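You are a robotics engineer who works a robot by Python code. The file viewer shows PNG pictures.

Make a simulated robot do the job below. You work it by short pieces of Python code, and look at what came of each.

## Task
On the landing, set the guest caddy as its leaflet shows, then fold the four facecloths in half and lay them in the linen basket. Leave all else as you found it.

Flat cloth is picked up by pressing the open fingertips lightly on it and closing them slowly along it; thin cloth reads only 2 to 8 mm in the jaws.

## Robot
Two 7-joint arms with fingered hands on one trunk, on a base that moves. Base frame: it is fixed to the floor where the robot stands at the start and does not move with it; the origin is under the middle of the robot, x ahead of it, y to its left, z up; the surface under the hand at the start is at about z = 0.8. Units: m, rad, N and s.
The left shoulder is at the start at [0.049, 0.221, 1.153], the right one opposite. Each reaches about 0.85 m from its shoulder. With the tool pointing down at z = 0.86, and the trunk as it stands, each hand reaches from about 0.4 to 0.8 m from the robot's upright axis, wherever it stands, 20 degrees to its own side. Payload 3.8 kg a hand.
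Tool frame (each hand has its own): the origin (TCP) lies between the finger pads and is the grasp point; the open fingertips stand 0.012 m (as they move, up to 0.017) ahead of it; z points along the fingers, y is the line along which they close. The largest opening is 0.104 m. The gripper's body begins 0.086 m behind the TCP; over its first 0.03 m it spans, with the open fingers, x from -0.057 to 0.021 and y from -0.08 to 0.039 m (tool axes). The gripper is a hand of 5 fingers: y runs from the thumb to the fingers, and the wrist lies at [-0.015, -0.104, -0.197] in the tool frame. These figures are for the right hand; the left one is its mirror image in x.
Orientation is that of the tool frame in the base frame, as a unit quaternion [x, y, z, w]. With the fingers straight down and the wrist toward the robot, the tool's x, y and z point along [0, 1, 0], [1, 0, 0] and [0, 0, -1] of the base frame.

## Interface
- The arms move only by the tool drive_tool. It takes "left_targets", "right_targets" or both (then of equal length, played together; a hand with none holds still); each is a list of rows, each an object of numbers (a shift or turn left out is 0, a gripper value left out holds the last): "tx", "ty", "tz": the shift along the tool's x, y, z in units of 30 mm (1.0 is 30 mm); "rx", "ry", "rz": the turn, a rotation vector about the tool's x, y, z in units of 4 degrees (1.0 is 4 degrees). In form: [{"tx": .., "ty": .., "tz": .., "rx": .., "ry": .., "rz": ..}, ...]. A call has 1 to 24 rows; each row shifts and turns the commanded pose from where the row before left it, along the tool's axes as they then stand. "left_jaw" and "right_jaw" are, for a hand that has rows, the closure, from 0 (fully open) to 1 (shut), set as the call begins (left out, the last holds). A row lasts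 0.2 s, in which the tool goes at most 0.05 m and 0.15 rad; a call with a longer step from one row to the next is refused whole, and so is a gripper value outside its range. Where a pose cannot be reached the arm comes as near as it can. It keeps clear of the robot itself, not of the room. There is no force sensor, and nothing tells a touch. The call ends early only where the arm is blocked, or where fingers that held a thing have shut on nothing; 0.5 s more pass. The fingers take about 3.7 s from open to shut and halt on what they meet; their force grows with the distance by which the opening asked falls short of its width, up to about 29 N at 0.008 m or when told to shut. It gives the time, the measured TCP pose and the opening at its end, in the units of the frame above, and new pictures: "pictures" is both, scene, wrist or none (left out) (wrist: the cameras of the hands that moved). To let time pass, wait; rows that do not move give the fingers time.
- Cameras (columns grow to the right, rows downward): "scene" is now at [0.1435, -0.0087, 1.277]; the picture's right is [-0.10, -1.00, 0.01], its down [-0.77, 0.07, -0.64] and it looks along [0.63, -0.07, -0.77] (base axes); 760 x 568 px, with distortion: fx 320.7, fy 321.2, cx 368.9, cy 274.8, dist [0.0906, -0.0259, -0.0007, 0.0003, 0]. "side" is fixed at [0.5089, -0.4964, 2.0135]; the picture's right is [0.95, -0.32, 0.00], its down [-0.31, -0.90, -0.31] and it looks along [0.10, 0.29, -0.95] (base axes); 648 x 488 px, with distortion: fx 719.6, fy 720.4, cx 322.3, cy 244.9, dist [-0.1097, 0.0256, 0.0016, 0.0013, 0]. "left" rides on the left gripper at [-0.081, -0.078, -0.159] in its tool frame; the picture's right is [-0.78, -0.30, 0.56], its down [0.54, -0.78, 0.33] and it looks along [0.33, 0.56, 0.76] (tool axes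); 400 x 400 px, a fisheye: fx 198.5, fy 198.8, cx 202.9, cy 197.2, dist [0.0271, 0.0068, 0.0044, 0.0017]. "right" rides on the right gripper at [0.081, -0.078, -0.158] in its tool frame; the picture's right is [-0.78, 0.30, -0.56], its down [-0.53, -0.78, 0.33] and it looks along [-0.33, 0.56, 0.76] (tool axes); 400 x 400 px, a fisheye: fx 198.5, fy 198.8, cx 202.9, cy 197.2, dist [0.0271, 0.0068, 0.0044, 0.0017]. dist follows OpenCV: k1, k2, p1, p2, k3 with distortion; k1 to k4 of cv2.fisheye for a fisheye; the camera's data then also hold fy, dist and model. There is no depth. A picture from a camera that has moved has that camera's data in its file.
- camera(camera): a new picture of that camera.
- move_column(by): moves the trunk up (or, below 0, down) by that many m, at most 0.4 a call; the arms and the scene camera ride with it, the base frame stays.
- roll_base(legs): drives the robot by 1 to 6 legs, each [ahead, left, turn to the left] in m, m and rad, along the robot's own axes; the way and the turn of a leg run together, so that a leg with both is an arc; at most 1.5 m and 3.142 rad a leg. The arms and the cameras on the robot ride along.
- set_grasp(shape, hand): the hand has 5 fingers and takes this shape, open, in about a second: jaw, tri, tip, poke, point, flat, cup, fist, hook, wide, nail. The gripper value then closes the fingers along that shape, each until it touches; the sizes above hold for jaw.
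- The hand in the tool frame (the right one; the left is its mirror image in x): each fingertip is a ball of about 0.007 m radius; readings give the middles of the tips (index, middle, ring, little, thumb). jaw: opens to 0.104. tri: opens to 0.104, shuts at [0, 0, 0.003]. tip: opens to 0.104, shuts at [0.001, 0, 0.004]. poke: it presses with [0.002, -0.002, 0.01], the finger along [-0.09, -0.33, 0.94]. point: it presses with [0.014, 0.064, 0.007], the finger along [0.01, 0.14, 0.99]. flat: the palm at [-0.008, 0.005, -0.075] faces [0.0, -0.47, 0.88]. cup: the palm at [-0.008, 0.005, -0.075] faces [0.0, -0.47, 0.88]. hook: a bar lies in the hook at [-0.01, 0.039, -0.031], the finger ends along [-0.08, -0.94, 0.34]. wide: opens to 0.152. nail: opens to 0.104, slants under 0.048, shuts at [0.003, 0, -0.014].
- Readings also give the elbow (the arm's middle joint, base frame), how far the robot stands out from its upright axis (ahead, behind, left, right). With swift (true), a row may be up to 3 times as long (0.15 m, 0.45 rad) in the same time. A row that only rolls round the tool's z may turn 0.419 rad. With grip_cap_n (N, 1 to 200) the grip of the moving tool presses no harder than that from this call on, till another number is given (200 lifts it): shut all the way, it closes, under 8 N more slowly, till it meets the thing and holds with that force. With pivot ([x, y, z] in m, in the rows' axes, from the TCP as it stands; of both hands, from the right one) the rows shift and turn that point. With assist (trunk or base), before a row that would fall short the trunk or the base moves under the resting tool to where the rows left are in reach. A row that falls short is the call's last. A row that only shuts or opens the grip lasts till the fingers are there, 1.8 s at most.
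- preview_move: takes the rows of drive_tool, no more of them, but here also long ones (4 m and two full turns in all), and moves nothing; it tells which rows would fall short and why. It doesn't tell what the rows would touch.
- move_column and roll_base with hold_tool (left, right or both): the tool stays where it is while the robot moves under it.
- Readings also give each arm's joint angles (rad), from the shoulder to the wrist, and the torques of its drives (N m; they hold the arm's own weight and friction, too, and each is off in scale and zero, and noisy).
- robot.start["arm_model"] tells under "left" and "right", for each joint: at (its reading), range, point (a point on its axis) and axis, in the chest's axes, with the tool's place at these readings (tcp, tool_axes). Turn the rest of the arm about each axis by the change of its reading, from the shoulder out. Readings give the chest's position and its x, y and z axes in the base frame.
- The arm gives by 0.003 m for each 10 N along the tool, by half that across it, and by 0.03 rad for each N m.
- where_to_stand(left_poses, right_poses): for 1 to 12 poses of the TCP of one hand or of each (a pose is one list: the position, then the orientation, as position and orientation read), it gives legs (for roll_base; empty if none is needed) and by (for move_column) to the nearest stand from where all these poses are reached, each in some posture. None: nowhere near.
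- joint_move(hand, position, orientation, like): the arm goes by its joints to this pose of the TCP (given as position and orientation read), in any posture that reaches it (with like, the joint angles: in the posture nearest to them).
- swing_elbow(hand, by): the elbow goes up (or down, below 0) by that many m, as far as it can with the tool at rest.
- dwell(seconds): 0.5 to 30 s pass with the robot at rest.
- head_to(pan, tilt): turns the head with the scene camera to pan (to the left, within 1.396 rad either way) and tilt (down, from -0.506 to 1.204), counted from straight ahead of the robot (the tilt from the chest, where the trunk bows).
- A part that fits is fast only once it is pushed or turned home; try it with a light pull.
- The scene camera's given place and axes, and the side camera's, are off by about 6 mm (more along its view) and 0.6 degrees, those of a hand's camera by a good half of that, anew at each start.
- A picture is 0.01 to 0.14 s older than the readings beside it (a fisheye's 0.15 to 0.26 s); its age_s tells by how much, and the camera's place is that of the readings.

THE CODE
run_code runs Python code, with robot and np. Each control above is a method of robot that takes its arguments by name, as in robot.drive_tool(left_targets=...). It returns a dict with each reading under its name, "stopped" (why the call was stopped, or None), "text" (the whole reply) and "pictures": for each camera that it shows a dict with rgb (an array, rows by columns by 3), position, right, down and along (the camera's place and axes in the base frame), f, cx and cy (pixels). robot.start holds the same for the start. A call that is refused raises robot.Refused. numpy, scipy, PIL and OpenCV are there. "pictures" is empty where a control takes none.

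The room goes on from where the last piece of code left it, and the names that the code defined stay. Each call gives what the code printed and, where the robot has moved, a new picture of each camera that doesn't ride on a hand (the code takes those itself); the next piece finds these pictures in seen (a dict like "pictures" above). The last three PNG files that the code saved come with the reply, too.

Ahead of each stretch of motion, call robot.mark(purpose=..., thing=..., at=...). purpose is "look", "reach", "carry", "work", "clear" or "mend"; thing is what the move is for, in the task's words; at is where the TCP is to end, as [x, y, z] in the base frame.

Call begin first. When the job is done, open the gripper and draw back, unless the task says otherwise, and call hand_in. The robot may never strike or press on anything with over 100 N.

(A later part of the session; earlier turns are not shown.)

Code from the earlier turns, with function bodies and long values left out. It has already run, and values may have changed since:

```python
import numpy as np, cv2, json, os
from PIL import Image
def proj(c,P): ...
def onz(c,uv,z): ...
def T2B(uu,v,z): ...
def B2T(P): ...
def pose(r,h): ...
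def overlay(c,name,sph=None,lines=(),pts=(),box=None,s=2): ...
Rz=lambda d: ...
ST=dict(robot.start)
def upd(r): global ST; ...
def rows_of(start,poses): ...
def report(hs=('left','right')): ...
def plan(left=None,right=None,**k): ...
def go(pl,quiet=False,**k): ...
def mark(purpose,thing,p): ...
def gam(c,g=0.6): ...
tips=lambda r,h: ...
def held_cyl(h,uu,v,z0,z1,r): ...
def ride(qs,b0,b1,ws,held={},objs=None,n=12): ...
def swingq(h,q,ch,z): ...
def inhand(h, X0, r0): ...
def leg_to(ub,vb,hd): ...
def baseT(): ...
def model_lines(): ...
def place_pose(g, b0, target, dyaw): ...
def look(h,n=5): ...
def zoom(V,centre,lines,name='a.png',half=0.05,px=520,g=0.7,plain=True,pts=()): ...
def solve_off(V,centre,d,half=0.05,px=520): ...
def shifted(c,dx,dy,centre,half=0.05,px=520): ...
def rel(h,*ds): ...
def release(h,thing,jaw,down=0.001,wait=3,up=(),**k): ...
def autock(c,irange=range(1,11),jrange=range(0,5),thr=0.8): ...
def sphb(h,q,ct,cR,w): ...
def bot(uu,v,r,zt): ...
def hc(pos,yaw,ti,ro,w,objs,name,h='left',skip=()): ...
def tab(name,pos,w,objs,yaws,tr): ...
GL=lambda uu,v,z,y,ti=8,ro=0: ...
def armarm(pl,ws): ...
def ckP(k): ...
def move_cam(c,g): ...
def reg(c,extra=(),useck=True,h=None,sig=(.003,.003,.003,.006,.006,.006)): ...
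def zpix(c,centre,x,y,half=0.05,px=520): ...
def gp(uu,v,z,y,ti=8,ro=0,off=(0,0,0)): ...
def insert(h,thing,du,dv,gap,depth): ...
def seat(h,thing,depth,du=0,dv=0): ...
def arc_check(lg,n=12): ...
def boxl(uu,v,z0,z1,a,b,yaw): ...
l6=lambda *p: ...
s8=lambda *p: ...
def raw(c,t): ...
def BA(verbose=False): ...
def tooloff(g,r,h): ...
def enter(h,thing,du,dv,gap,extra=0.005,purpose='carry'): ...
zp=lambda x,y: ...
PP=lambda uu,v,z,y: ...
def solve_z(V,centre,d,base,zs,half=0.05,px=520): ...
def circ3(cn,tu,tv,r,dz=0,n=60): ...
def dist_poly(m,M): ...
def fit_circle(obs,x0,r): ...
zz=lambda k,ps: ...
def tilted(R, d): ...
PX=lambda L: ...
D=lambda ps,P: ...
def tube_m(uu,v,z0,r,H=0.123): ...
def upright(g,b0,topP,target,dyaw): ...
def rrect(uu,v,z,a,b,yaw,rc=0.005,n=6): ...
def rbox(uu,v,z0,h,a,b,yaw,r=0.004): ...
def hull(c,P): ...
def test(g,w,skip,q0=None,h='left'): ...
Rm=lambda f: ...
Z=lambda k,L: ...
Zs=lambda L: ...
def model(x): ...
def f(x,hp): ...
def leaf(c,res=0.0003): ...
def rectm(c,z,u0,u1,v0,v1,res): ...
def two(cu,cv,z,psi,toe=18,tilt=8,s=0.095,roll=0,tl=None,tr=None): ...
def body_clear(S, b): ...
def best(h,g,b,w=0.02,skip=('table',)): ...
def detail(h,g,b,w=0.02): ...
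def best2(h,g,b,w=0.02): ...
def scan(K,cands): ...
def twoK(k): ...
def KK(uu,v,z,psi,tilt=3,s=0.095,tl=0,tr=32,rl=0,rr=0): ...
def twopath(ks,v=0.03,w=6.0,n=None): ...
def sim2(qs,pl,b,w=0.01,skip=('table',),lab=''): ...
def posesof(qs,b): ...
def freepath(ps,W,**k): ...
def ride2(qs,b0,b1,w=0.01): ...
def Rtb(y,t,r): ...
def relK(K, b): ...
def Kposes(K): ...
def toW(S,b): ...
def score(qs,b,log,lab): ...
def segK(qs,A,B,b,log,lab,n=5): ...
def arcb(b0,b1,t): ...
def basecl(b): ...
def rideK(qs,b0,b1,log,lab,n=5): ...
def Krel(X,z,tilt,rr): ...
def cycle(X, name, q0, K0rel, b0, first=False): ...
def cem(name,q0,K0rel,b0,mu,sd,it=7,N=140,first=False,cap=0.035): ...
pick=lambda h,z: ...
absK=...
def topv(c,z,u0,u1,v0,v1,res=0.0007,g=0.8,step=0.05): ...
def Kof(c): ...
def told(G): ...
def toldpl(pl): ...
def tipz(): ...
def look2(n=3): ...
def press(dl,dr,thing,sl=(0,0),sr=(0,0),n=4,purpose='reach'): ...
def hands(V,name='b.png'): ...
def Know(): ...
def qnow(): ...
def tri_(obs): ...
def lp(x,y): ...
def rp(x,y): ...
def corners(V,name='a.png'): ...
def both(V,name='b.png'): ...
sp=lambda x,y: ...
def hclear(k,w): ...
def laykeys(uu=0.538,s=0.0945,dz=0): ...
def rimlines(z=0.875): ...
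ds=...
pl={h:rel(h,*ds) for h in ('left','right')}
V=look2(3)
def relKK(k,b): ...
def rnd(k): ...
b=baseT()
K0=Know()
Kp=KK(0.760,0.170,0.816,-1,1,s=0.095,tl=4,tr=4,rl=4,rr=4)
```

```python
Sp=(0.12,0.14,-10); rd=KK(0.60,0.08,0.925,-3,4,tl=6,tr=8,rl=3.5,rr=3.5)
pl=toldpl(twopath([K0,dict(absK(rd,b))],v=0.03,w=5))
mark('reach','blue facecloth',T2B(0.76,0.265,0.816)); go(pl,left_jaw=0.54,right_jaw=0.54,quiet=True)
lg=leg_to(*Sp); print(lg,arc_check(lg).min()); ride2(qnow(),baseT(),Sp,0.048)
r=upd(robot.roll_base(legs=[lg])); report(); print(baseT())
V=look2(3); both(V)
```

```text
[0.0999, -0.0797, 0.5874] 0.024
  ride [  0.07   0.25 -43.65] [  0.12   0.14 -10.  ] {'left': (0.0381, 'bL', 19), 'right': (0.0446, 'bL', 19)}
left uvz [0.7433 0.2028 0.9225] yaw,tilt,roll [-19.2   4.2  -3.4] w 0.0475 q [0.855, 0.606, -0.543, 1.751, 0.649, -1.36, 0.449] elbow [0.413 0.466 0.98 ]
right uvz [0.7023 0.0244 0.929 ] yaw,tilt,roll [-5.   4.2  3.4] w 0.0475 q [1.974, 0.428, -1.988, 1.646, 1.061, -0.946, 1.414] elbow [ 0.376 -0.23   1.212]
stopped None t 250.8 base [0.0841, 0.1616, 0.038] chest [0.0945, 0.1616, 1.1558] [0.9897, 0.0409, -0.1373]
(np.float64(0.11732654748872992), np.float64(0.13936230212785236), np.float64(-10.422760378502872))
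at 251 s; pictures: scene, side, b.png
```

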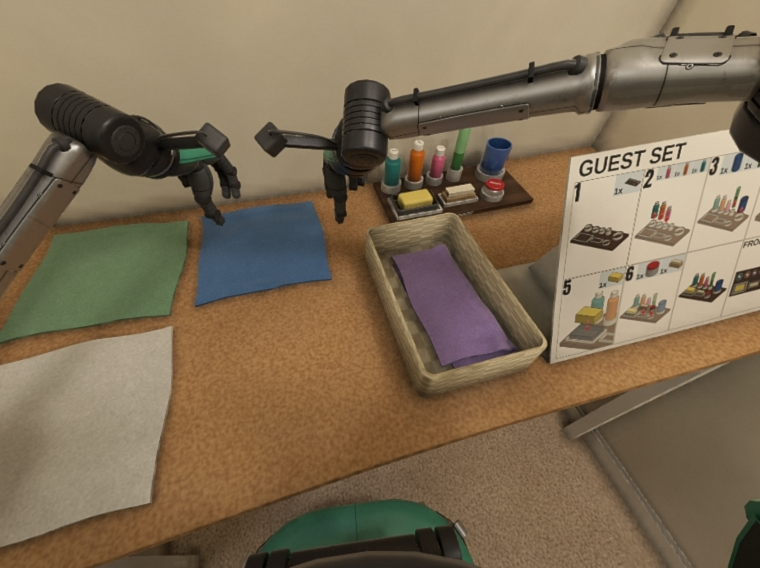

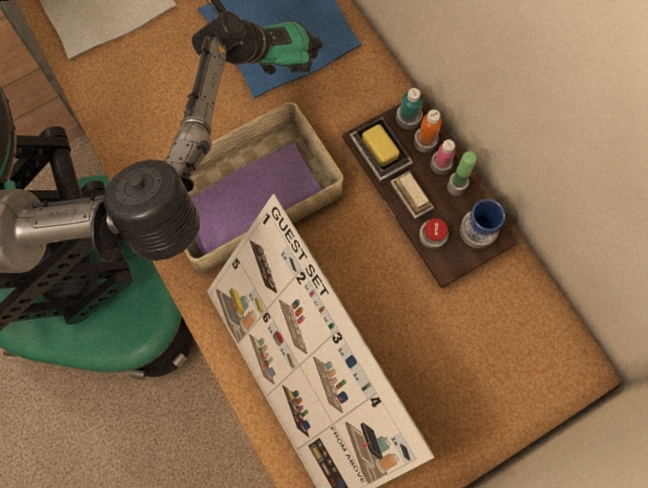

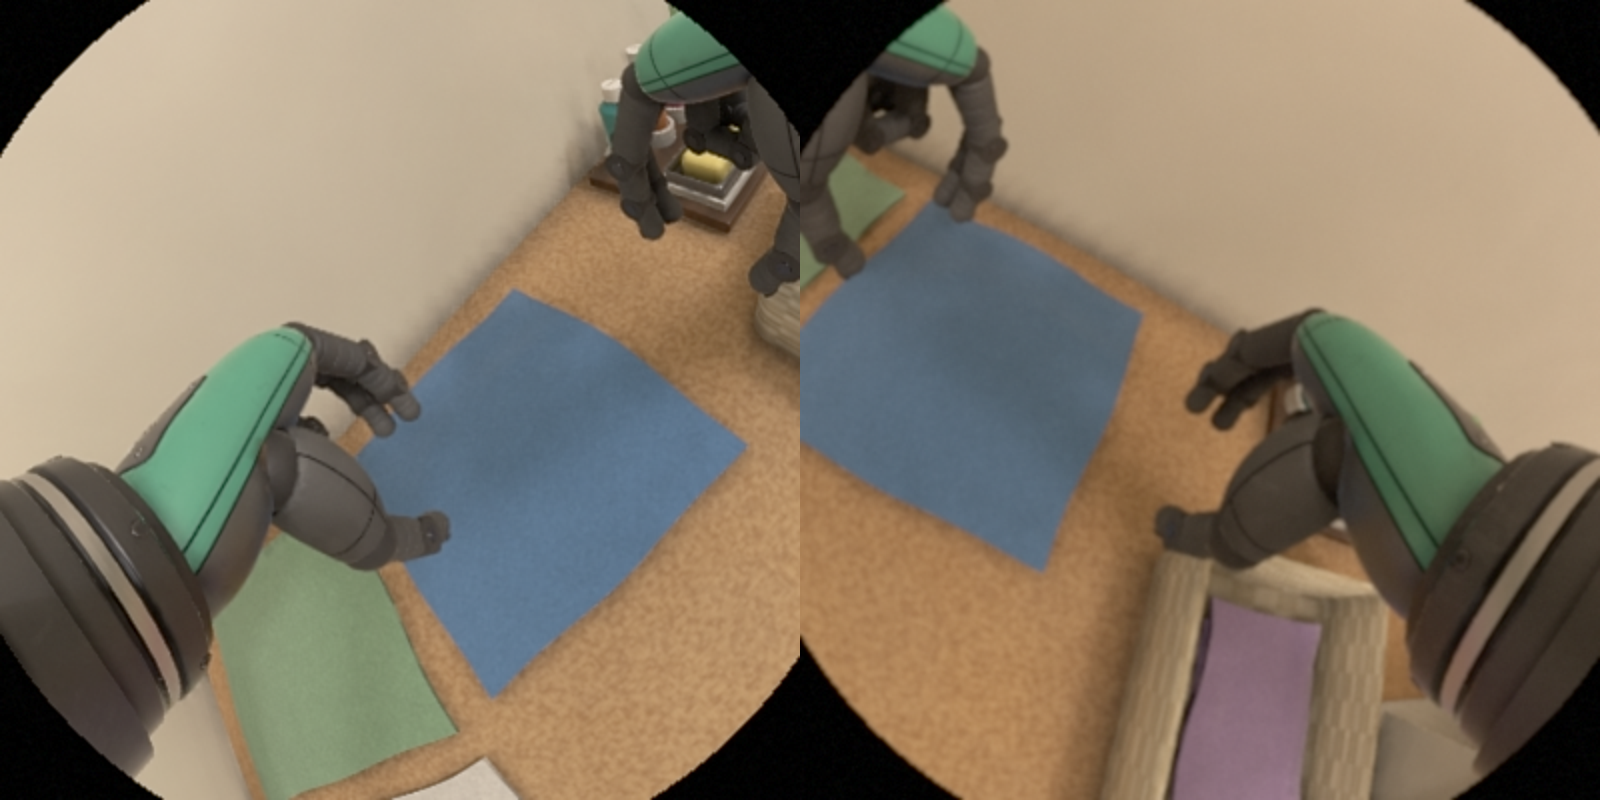

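```python
Image.fromarray(np.hstack([topv(V[k],0.807,0.60,0.92,0.02,0.32,res=0.0006) for k in ('scene','left','right')])).save('a.png')
```

```text
at 251 s; pictures: a.png
```

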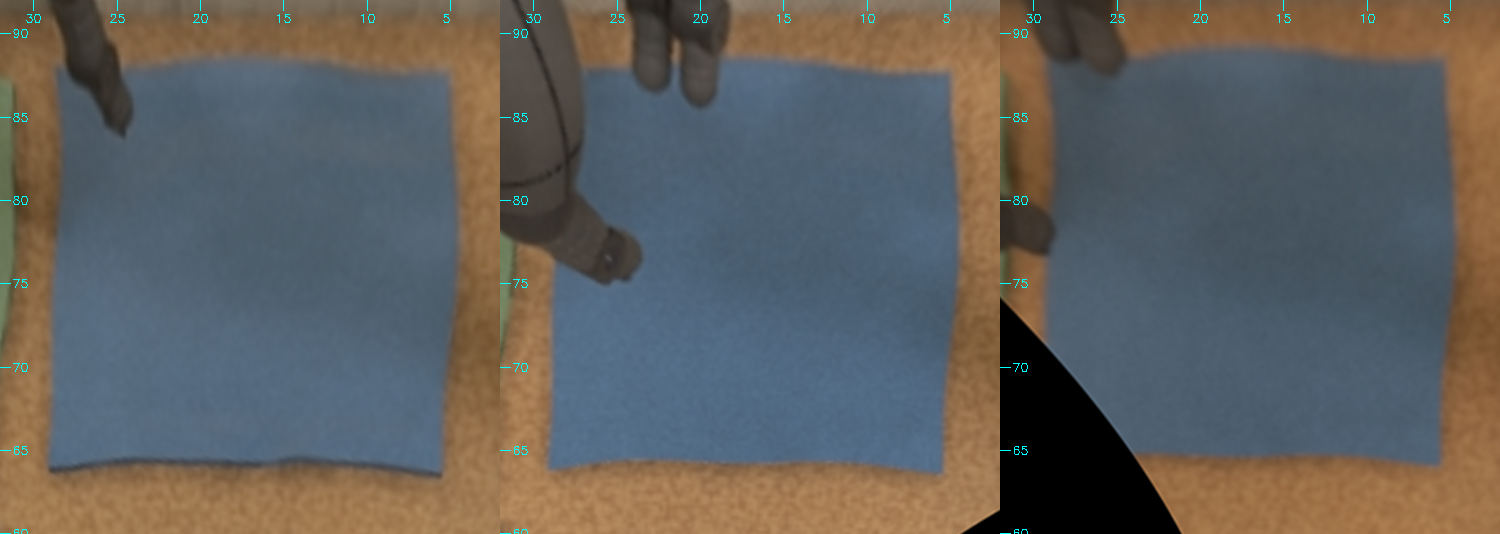

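```python
b=baseT(); K0=Know()
Kp=KK(0.7620,0.167,0.835,-0.9,1,s=0.095,tl=6,tr=6,rl=3.5,rr=3.5)
pl=twopath([K0,dict(Kp,z=0.868,u=0.756,v=0.160,psi=-2.5),Kp],v=0.025,w=5); q1=sim2(qnow(),pl,b,w=0.048)
pl=toldpl(pl); mark('reach','blue facecloth',pl['left'][-1][0]); go(pl); tipz()
V=look2(3); hands(V,'b.png')
def tipview(V,u0,u1,v0,v1,name='a.png',res=0.0006):
    ims=[]
    for k in ('left','right','scene'):
        im=topv(V[k],0.807,u0,u1,v0,v1,res=res)
        for h in ('left','right'):
            if k in (h,'scene'):
                for t in B2T(tips(ST,h))[[0,1,4]]: cv2.drawMarker(im,(int((v1-t[1])/res),int((u1-t[0])/res)),(255,0,255),cv2.MARKER_CROSS,9,1)
        ims.append(im)
    Image.fromarray(np.hstack(ims)).save(name)
tipview(V,0.60,0.92,0.02,0.32)
```

```text
n 8 arm-arm 0.021
    l (0.0459, 'wallL', 51, 6) body 0.057 err 0.0000 lim (0.64, 6) q2max 0.64 [ 0.72  0.64 -0.53  1.62  0.53 -1.23  0.56] elb [0.39 0.48 0.96] reach 0.47
    r (0.0561, 'bL', 19, 0) body 0.029 err 0.0000 lim (0.54, 2) q2max 0.41 [ 1.72  0.14 -1.99  1.12  1.21 -0.7   1.03] elb [ 0.41 -0.15  1.14] reach 0.56
left uvz [0.7606 0.2612 0.8316] yaw,tilt,roll [-7.1  1.  -3.6] w 0.0475 q [0.716, 0.635, -0.524, 1.625, 0.531, -1.23, 0.557] elbow [0.387 0.478 0.96 ]
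right uvz [0.7617 0.0746 0.8389] yaw,tilt,roll [4.9 1.  3.6] w 0.0475 q [1.721, 0.143, -1.974, 1.122, 1.208, -0.717, 1.028] elbow [ 0.412 -0.155  1.142]
stopped None t 252.9 base [0.084, 0.1616, 0.037] chest [0.0942, 0.1616, 1.1555] [0.9897, 0.0397, -0.1375]
left [[0.79, 0.2489, 0.8287], [0.7924, 0.2659, 0.8275], [0.7289, 0.2643, 0.8277]] [13.09, 4.62, 5.61, 4.34, -0.24, 0.79, 0.07]
right [[0.7906, 0.0869, 0.8354], [0.7934, 0.0677, 0.8349], [0.7301, 0.0724, 0.8356]] [15.39, 0.0, 8.71, -2.1, -0.47, 0.35, 0.12]
at 253 s; pictures: scene, side, b.png, a.png
```

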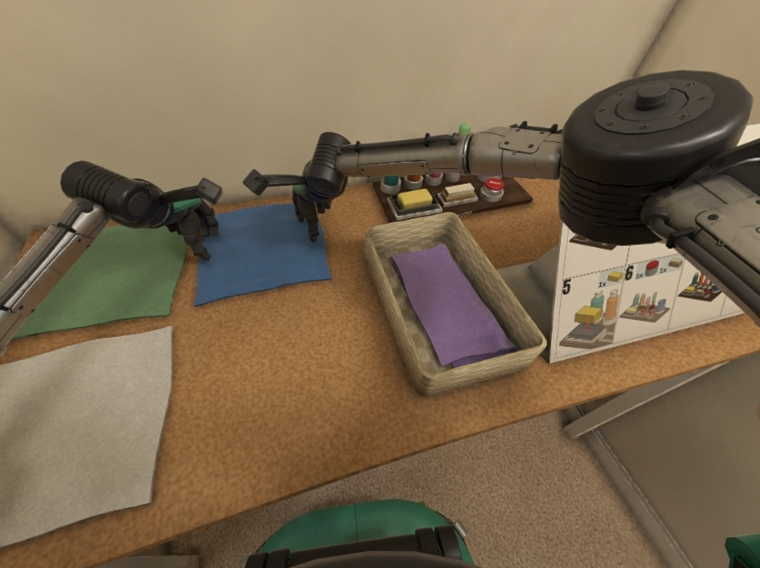

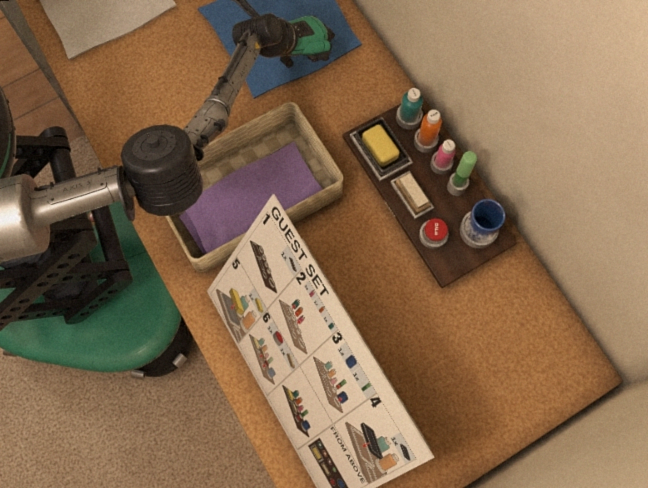

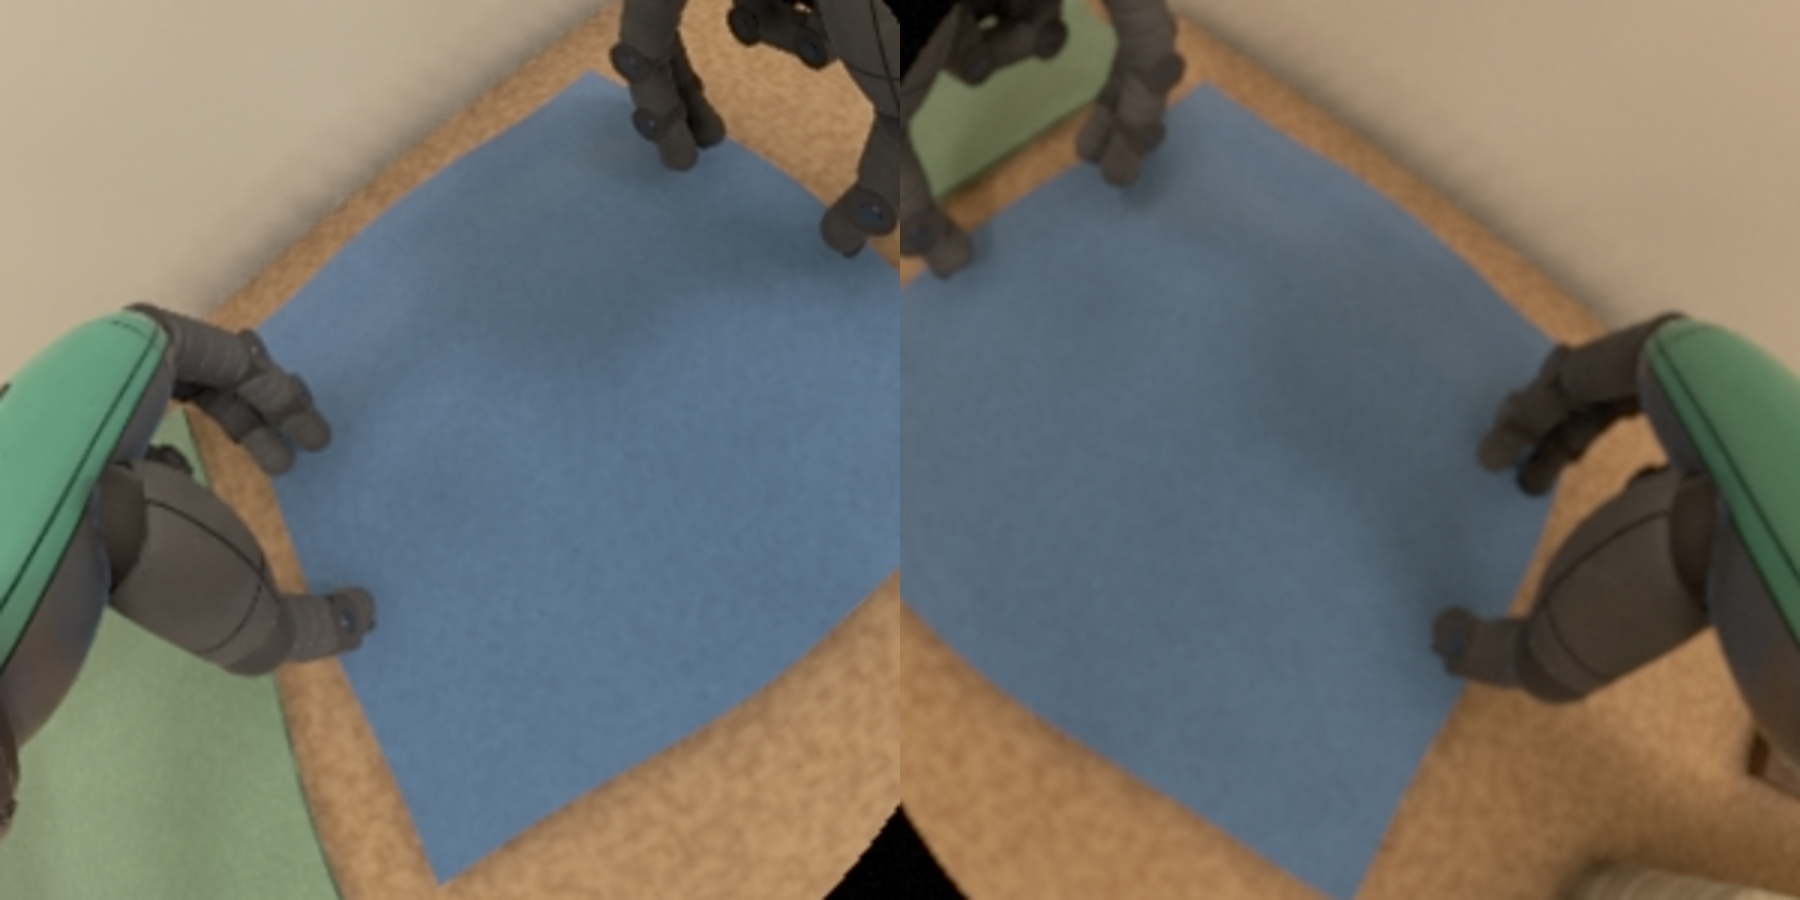

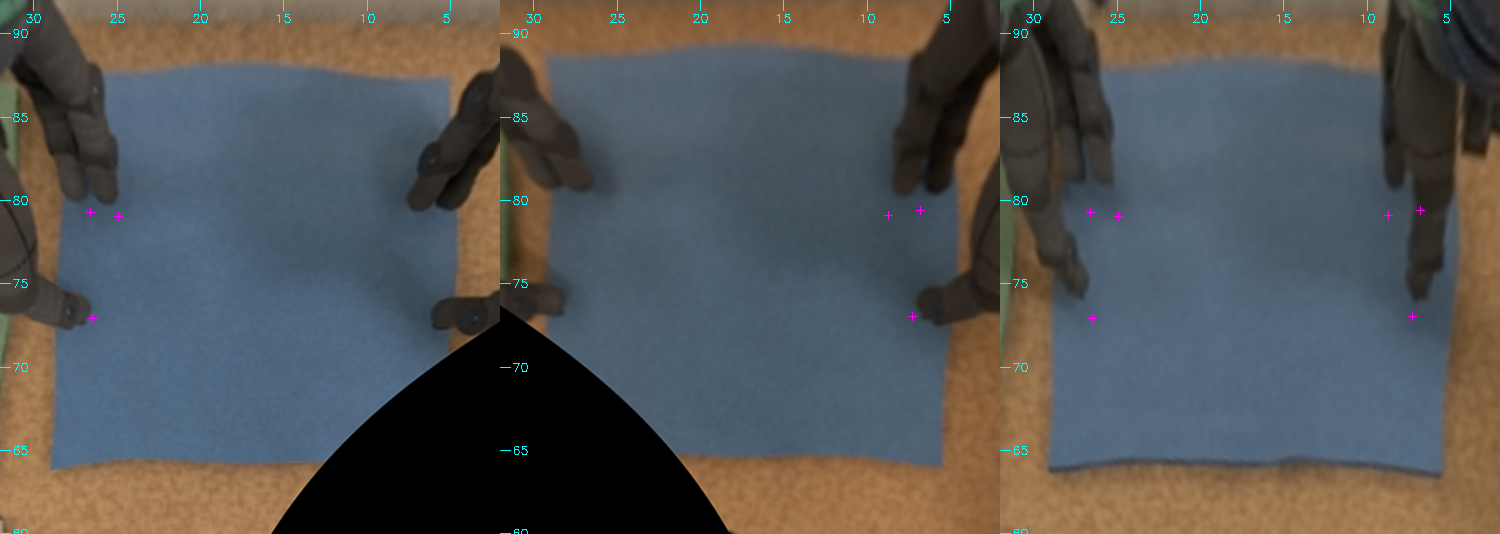

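```python
press(0.0198,0.0208,'blue facecloth',sl=(0.0005,0),sr=(0.0035,0))
```

```text
left [0.7616 0.2611 0.8132] err [ 0.5 -0.   1.4]
right [0.7659 0.0741 0.82  ] err [ 0.7 -0.5  1.9]
left [[0.791, 0.2489, 0.8104], [0.7934, 0.2659, 0.8092], [0.7307, 0.266, 0.8096]] [12.18, 3.72, 4.56, 4.78, -0.04, 0.52, 0.07]
right [[0.7965, 0.0866, 0.8174], [0.798, 0.0682, 0.8172], [0.7343, 0.0719, 0.8166]] [12.96, -1.16, 6.89, -1.0, -0.13, 0.11, 0.06]
at 254 s; pictures: scene, side
```

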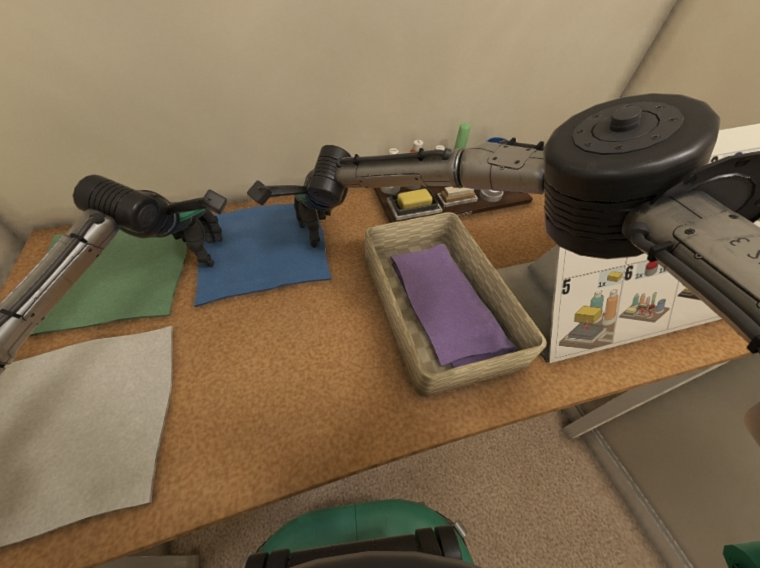

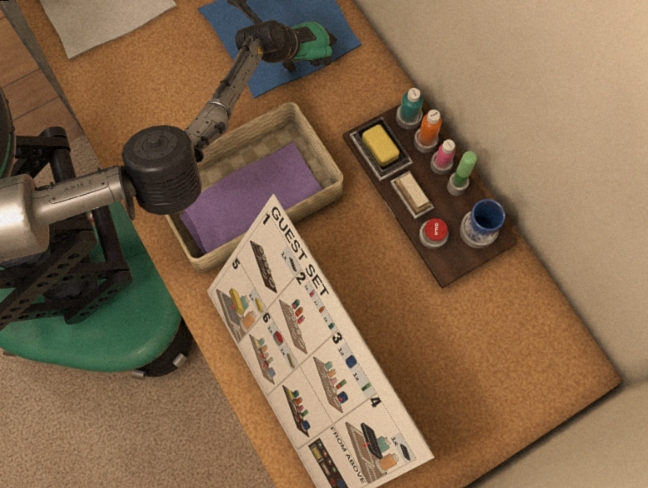

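```python
mark('work','blue facecloth',pose(ST,'left')[0])
rl_=rows_of(pose(ST,'left'),rel('left',(0,0,-0.0006)))+[{}]*9
r=upd(robot.drive_tool(left_targets=rl_,right_targets=[{}]*10,left_jaw=1.0,right_jaw=1.0,grip_cap_n=15)); report(); tipz(); print(ST['left_fingertips'],ST['right_fingertips'])
V=look2(3); hands(V,'b.png'); tipview(V,0.60,0.92,0.02,0.32)
```

```text
left uvz [0.7608 0.2604 0.813 ] yaw,tilt,roll [-7.1  1.1 -3.6] w 0.0 q [0.695, 0.623, -0.534, 1.595, 0.513, -1.185, 0.555] elbow [0.383 0.476 0.955]
right uvz [0.7652 0.0748 0.8187] yaw,tilt,roll [4.9 1.2 3.4] w 0.0063 q [1.672, 0.117, -1.977, 1.061, 1.189, -0.689, 1.018] elbow [ 0.413 -0.147  1.128]
stopped None t 259.1 base [0.084, 0.1616, 0.037] chest [0.0938, 0.1613, 1.1553] [0.9898, 0.0397, -0.137]
left [[0.7597, 0.2514, 0.81], [0.7711, 0.2672, 0.8089], [0.7572, 0.2609, 0.8097]] [11.66, 5.38, 4.88, 3.38, -0.59, 0.48, -0.04]
right [[0.7625, 0.0809, 0.8163], [0.7794, 0.0664, 0.8173], [0.7602, 0.0714, 0.8186]] [13.8, 0.59, 6.69, -2.89, -0.41, -0.27, -0.02]
[[-0.0089, -0.0001, 0.0036], [0.0083, 0.0093, 0.0038], [0.0254, -0.0036, -0.0659], [0.0363, -0.0067, -0.07], [0.0003, -0.0037, 0.0032]] [[0.0062, -0.0023, 0.0027], [-0.0096, 0.0134, 0.0011], [-0.0253, -0.0055, -0.0663], [-0.0371, -0.0053, -0.0707], [-0.0029, -0.0053, -0.0002]]
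at 259 s; pictures: scene, side, b.png, a.png
```

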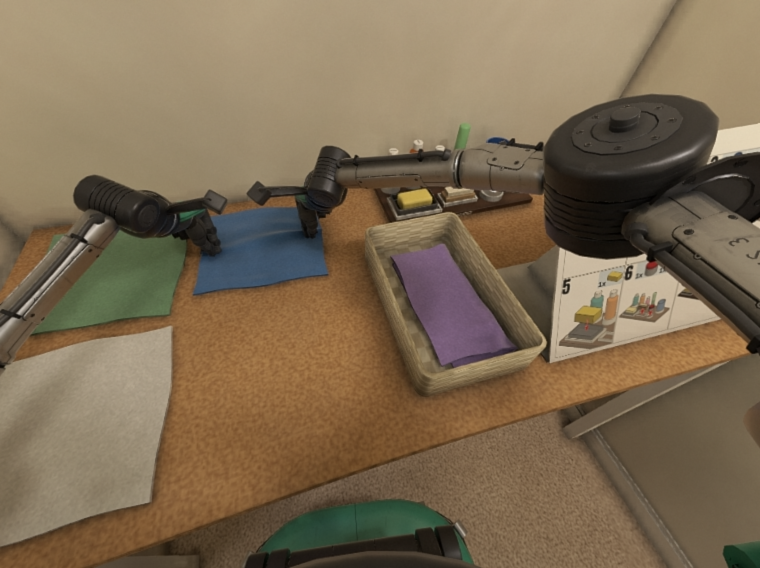

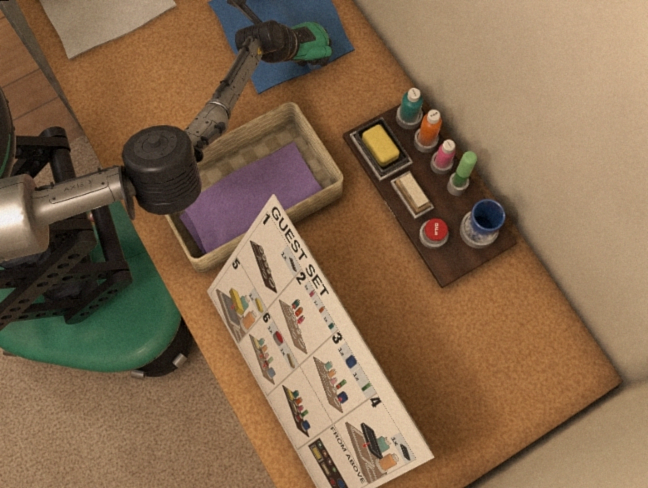

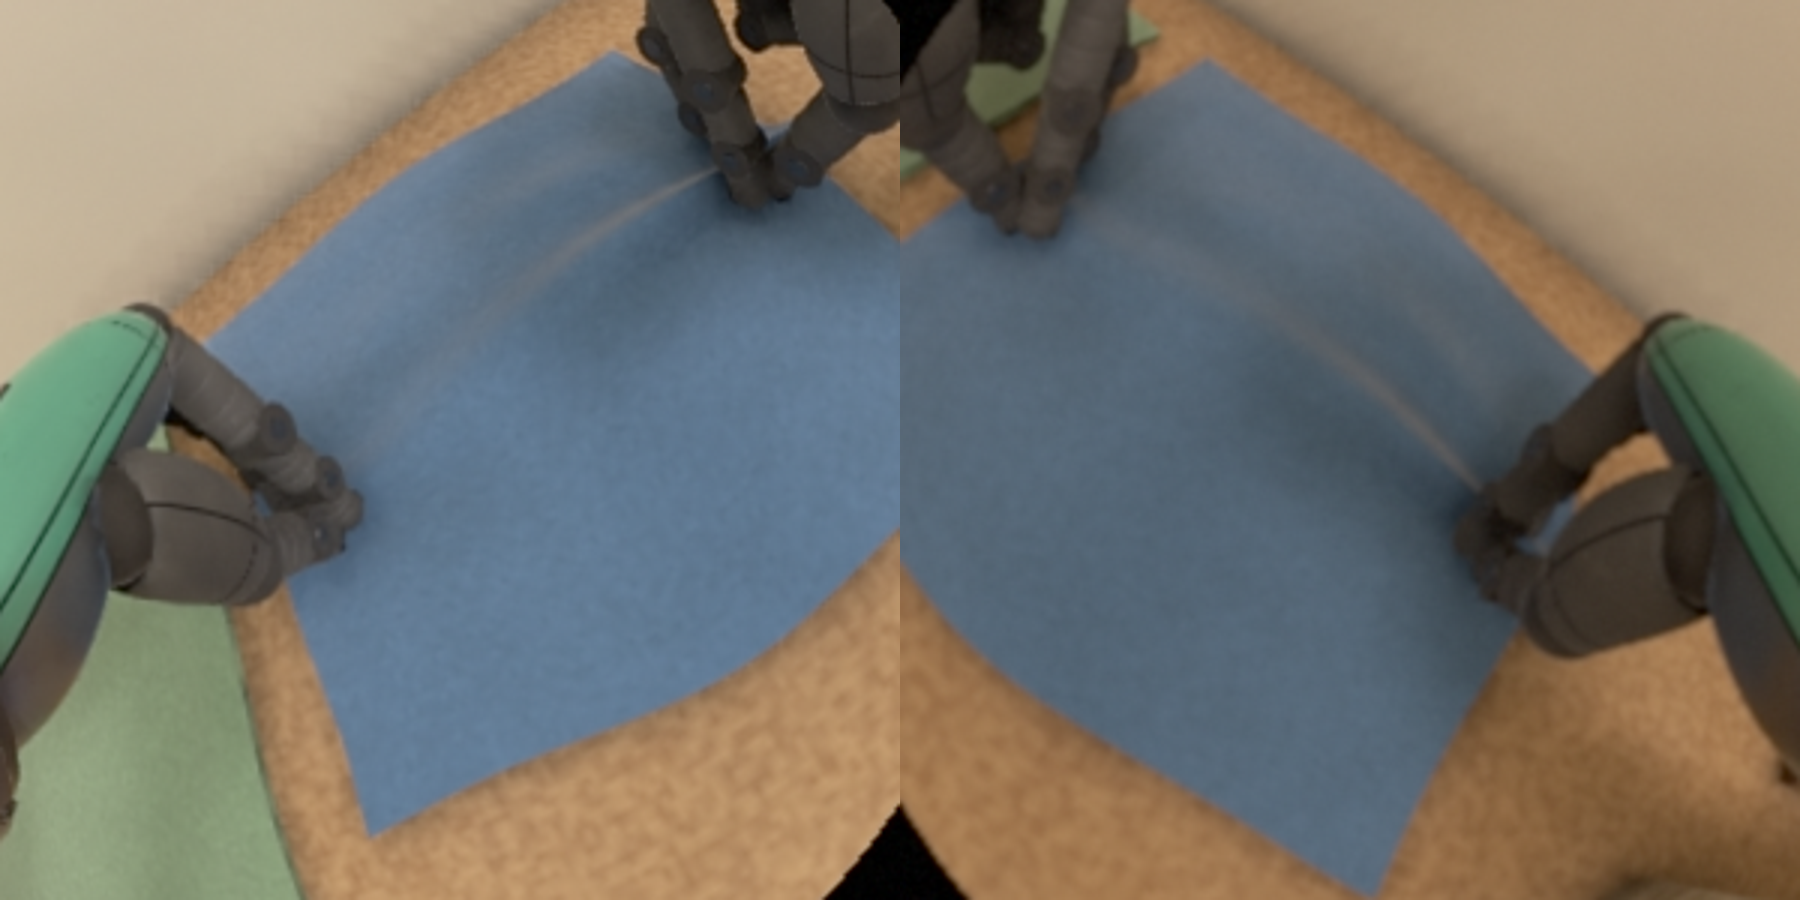

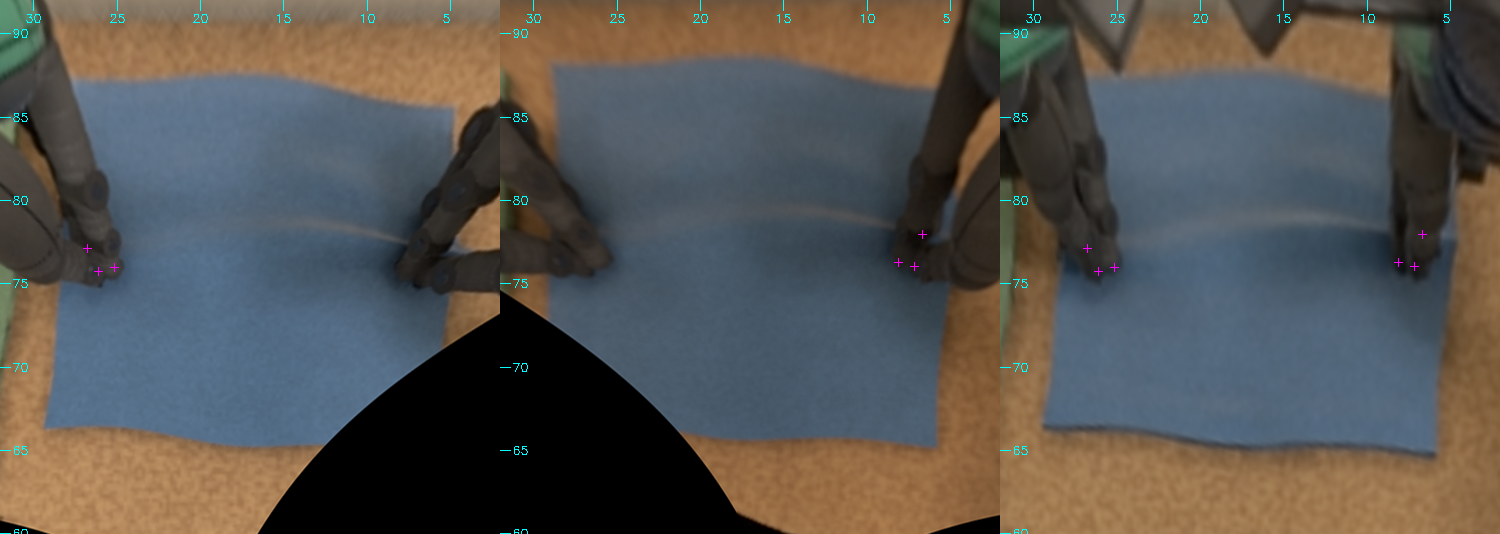

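```python
zoom({k:V[k] for k in ('left','right','scene')},T2B(0.765,0.262,0.812),[],name='a.png',half=0.04,px=560,g=0.55,plain=False)
zoom({k:V[k] for k in ('left','right','scene','side')},T2B(0.767,0.07,0.812),[],name='b.png',half=0.04,px=480,g=0.55,plain=False)
```

```text
at 259 s; pictures: a.png, b.png
```

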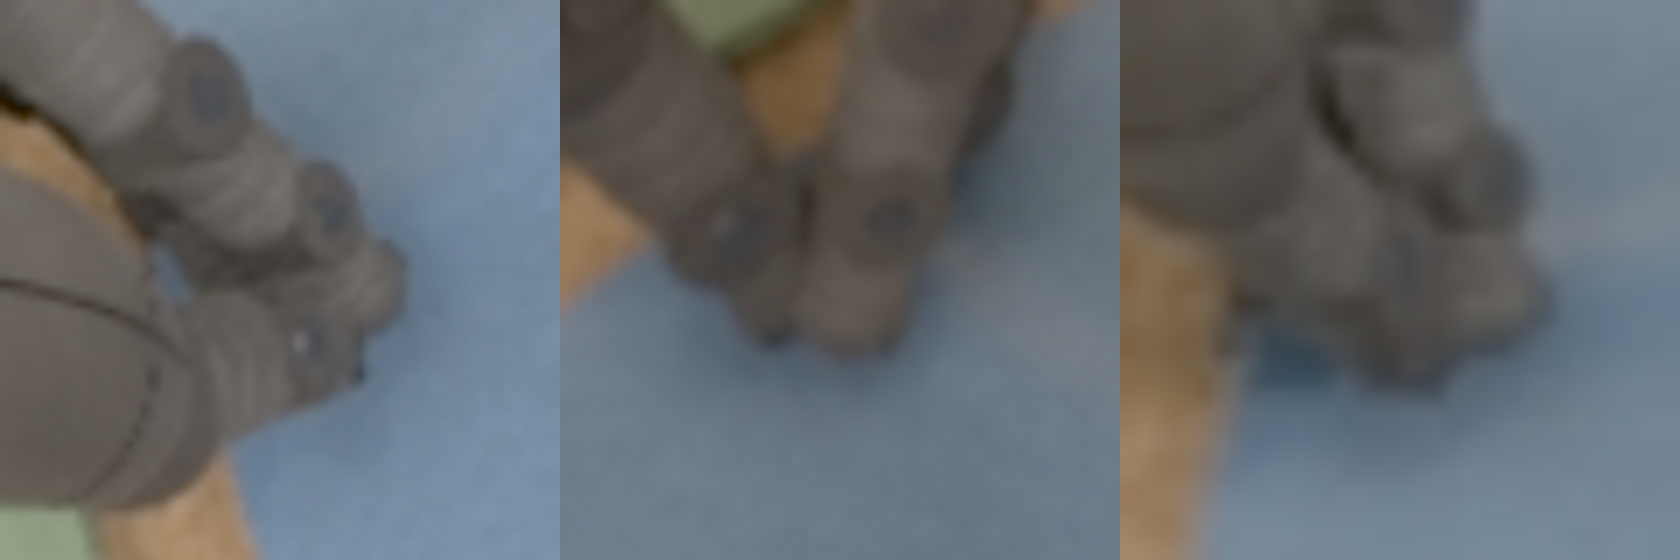

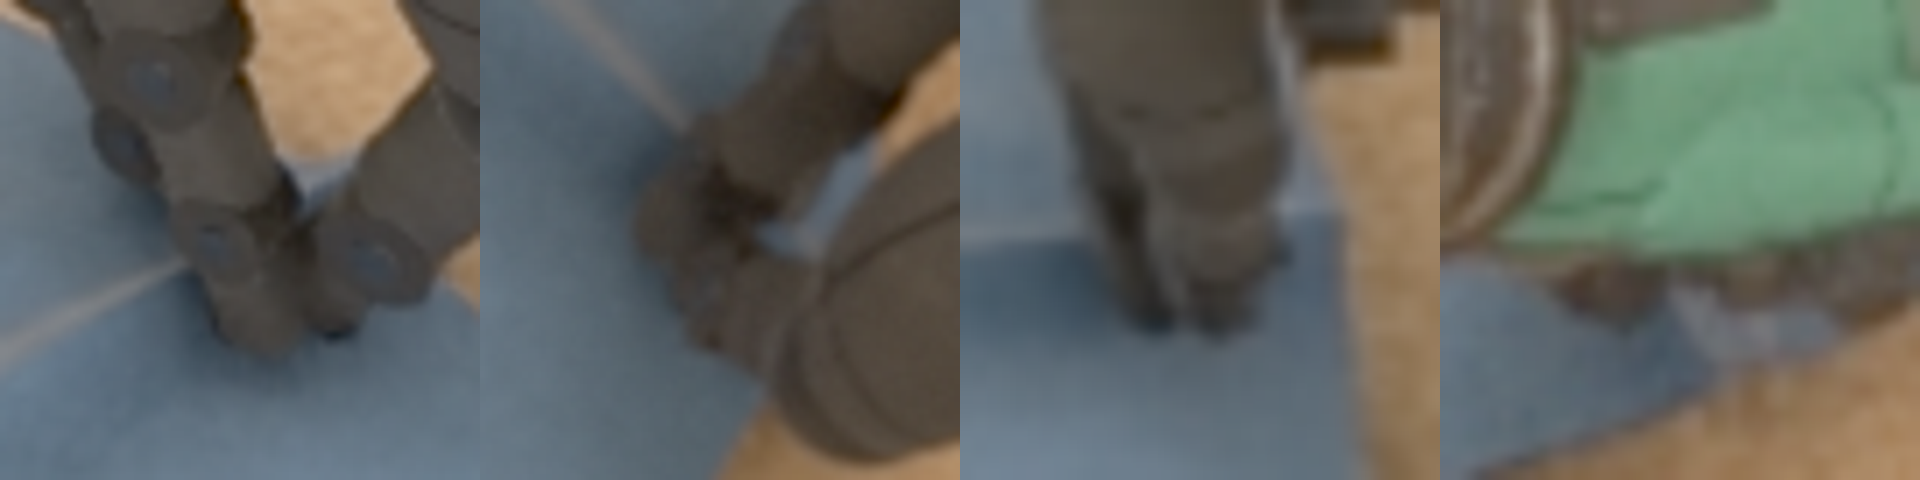

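```python
cen=T2B(0.767,0.07,0.812)
def zp(k,x,y,cen=cen,half=0.04,px=480):
    c=V[k]; m=proj(c,cen); hw=int(round(half*c['f']/np.linalg.norm(cen-c['position']))); x0,y0=int(round(m[0]))-hw,int(round(m[1]))-hw; s=px/(2*hw); return (x0+(x+.5)/s-.5,y0+(y+.5)/s-.5)
print(tri_({'scene':zp('scene',375,213),'side':zp('side',272,375)}))
print(tri_({'scene':zp('scene',375,213),'side':zp('side',272,375),'left':zp('left',355,155)}))
V=look2(10)
Image.fromarray(np.hstack([overlay(gam(V['side'],0.6),None,box=(245,20,365,105),s=8),overlay(gam(V['scene'],0.6),None,box=(280,200,340,285),s=8)])).save('a.png')
def enh(c,box,s,sig=6):
    g=c['rgb'].astype(np.float32).mean(2); g=cv2.GaussianBlur(g,(0,0),1.0); d=g-cv2.GaussianBlur(g,(0,0),sig); im=np.clip(128+d*25,0,255).astype(np.uint8)[box[1]:box[3],box[0]:box[2]]; return cv2.resize(im,None,fx=s,fy=s,interpolation=cv2.INTER_CUBIC)
Image.fromarray(np.hstack([enh(V['left'],(130,60,400,350),3),enh(V['right'],(0,60,270,350),3)])).save('b.png')
```

```text
(array([0.7594, 0.0466, 0.8186]), [3.3, 3.3])
(array([0.7614, 0.0474, 0.817 ]), [2.6, 4.2, 1.7])
at 259 s; pictures: a.png, b.png
```

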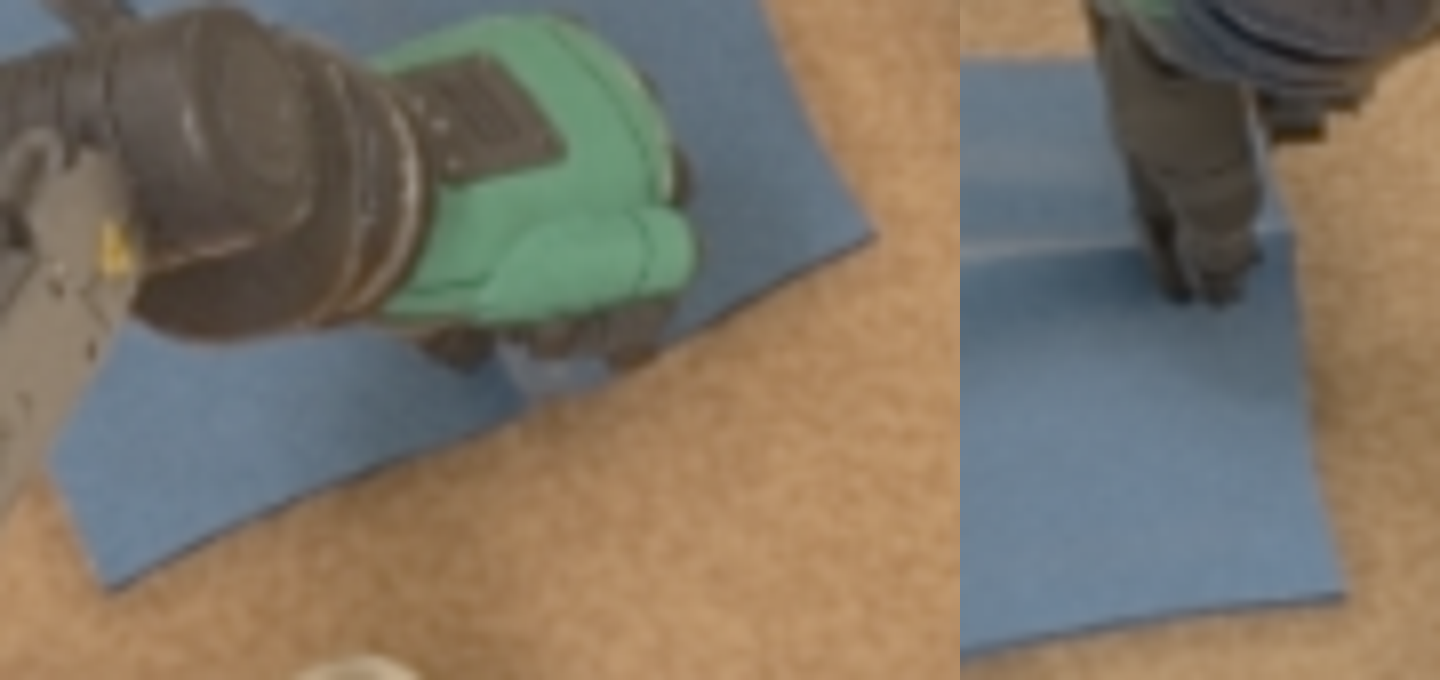

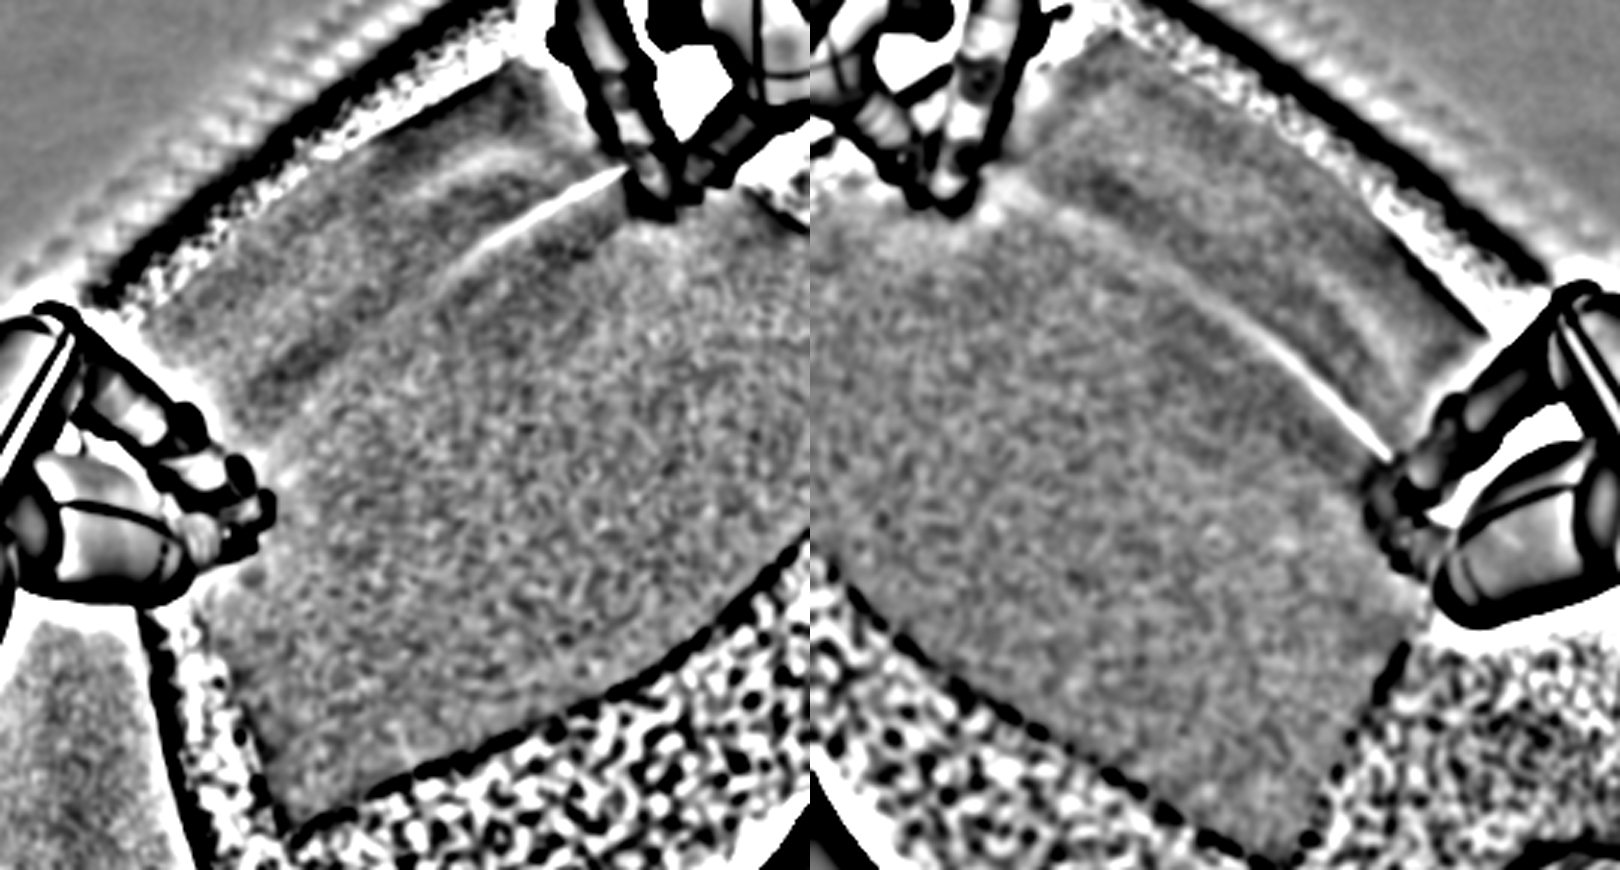

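```python
mark('mend','blue facecloth',pose(ST,'left')[0])
r=upd(robot.drive_tool(left_targets=[{}],right_targets=[{}],left_jaw=0.56,right_jaw=0.56)); tipz()
Ka=KK(0.753,0.167,0.830,-0.9,1,s=0.098,tl=3,tr=3,rl=0,rr=8)
G=told(twoK(Ka)); pl=plan(left=[rel('left',(0,0,0.008))[0],G['left']],right=[rel('right',(0,0,0.009))[0],G['right']],n=6)
q1=sim2(qnow(),pl,b,w=0.046); go(pl); tipz()
V=look2(3); hands(V,'b.png'); tipview(V,0.60,0.92,0.02,0.32)
```

```text
left [[0.7799, 0.2503, 0.8095], [0.7837, 0.2664, 0.8092], [0.7455, 0.263, 0.8103]] [12.5, 3.98, 4.93, 4.05, -0.07, 0.44, 0.05]
right [[0.7902, 0.084, 0.8172], [0.7896, 0.0671, 0.8155], [0.7507, 0.072, 0.8174]] [12.91, -1.23, 6.82, -0.4, -0.02, -0.03, 0.06]
 n 6 arm-arm 0.018
    l (0.0453, 'wallL', 51, 5) body 0.058 err 0.0000 lim (0.72, 6) q2max 0.63 [ 0.69  0.63 -0.55  1.67  0.43 -1.29  0.64] elb [0.38 0.48 0.96] reach 0.46
    r (0.0673, 'bL', 33, 5) body 0.028 err 0.0000 lim (0.52, 2) q2max 0.20 [ 1.7   0.2  -1.96  1.18  1.16 -0.69  1.14] elb [ 0.41 -0.17  1.14] reach 0.55
left uvz [0.751  0.2655 0.8266] yaw,tilt,roll [-3.8  0.9  0.2] w 0.0449 q [0.7, 0.63, -0.55, 1.667, 0.429, -1.292, 0.632] elbow [0.383 0.477 0.958]
right uvz [0.7523 0.0721 0.8321] yaw,tilt,roll [2.4 0.7 8.2] w 0.0455 q [1.705, 0.197, -1.972, 1.185, 1.178, -0.681, 1.127] elbow [ 0.408 -0.17   1.139]
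stopped None t 263.1 base [0.084, 0.1617, 0.037] chest [0.0943, 0.1611, 1.1564] [0.9898, 0.0398, -0.1366]
left [[0.7803, 0.2561, 0.8225], [0.7817, 0.2717, 0.8233], [0.721, 0.2674, 0.8226]] [12.61, 3.83, 5.5, 4.5, -0.35, 0.71, 0.04]
right [[0.7816, 0.0819, 0.8296], [0.7824, 0.0651, 0.8271], [0.7215, 0.0711, 0.8285]] [15.1, -0.11, 9.56, -2.43, -0.32, 0.32, 0.01]
at 263 s; pictures: scene, side, b.png, a.png
```

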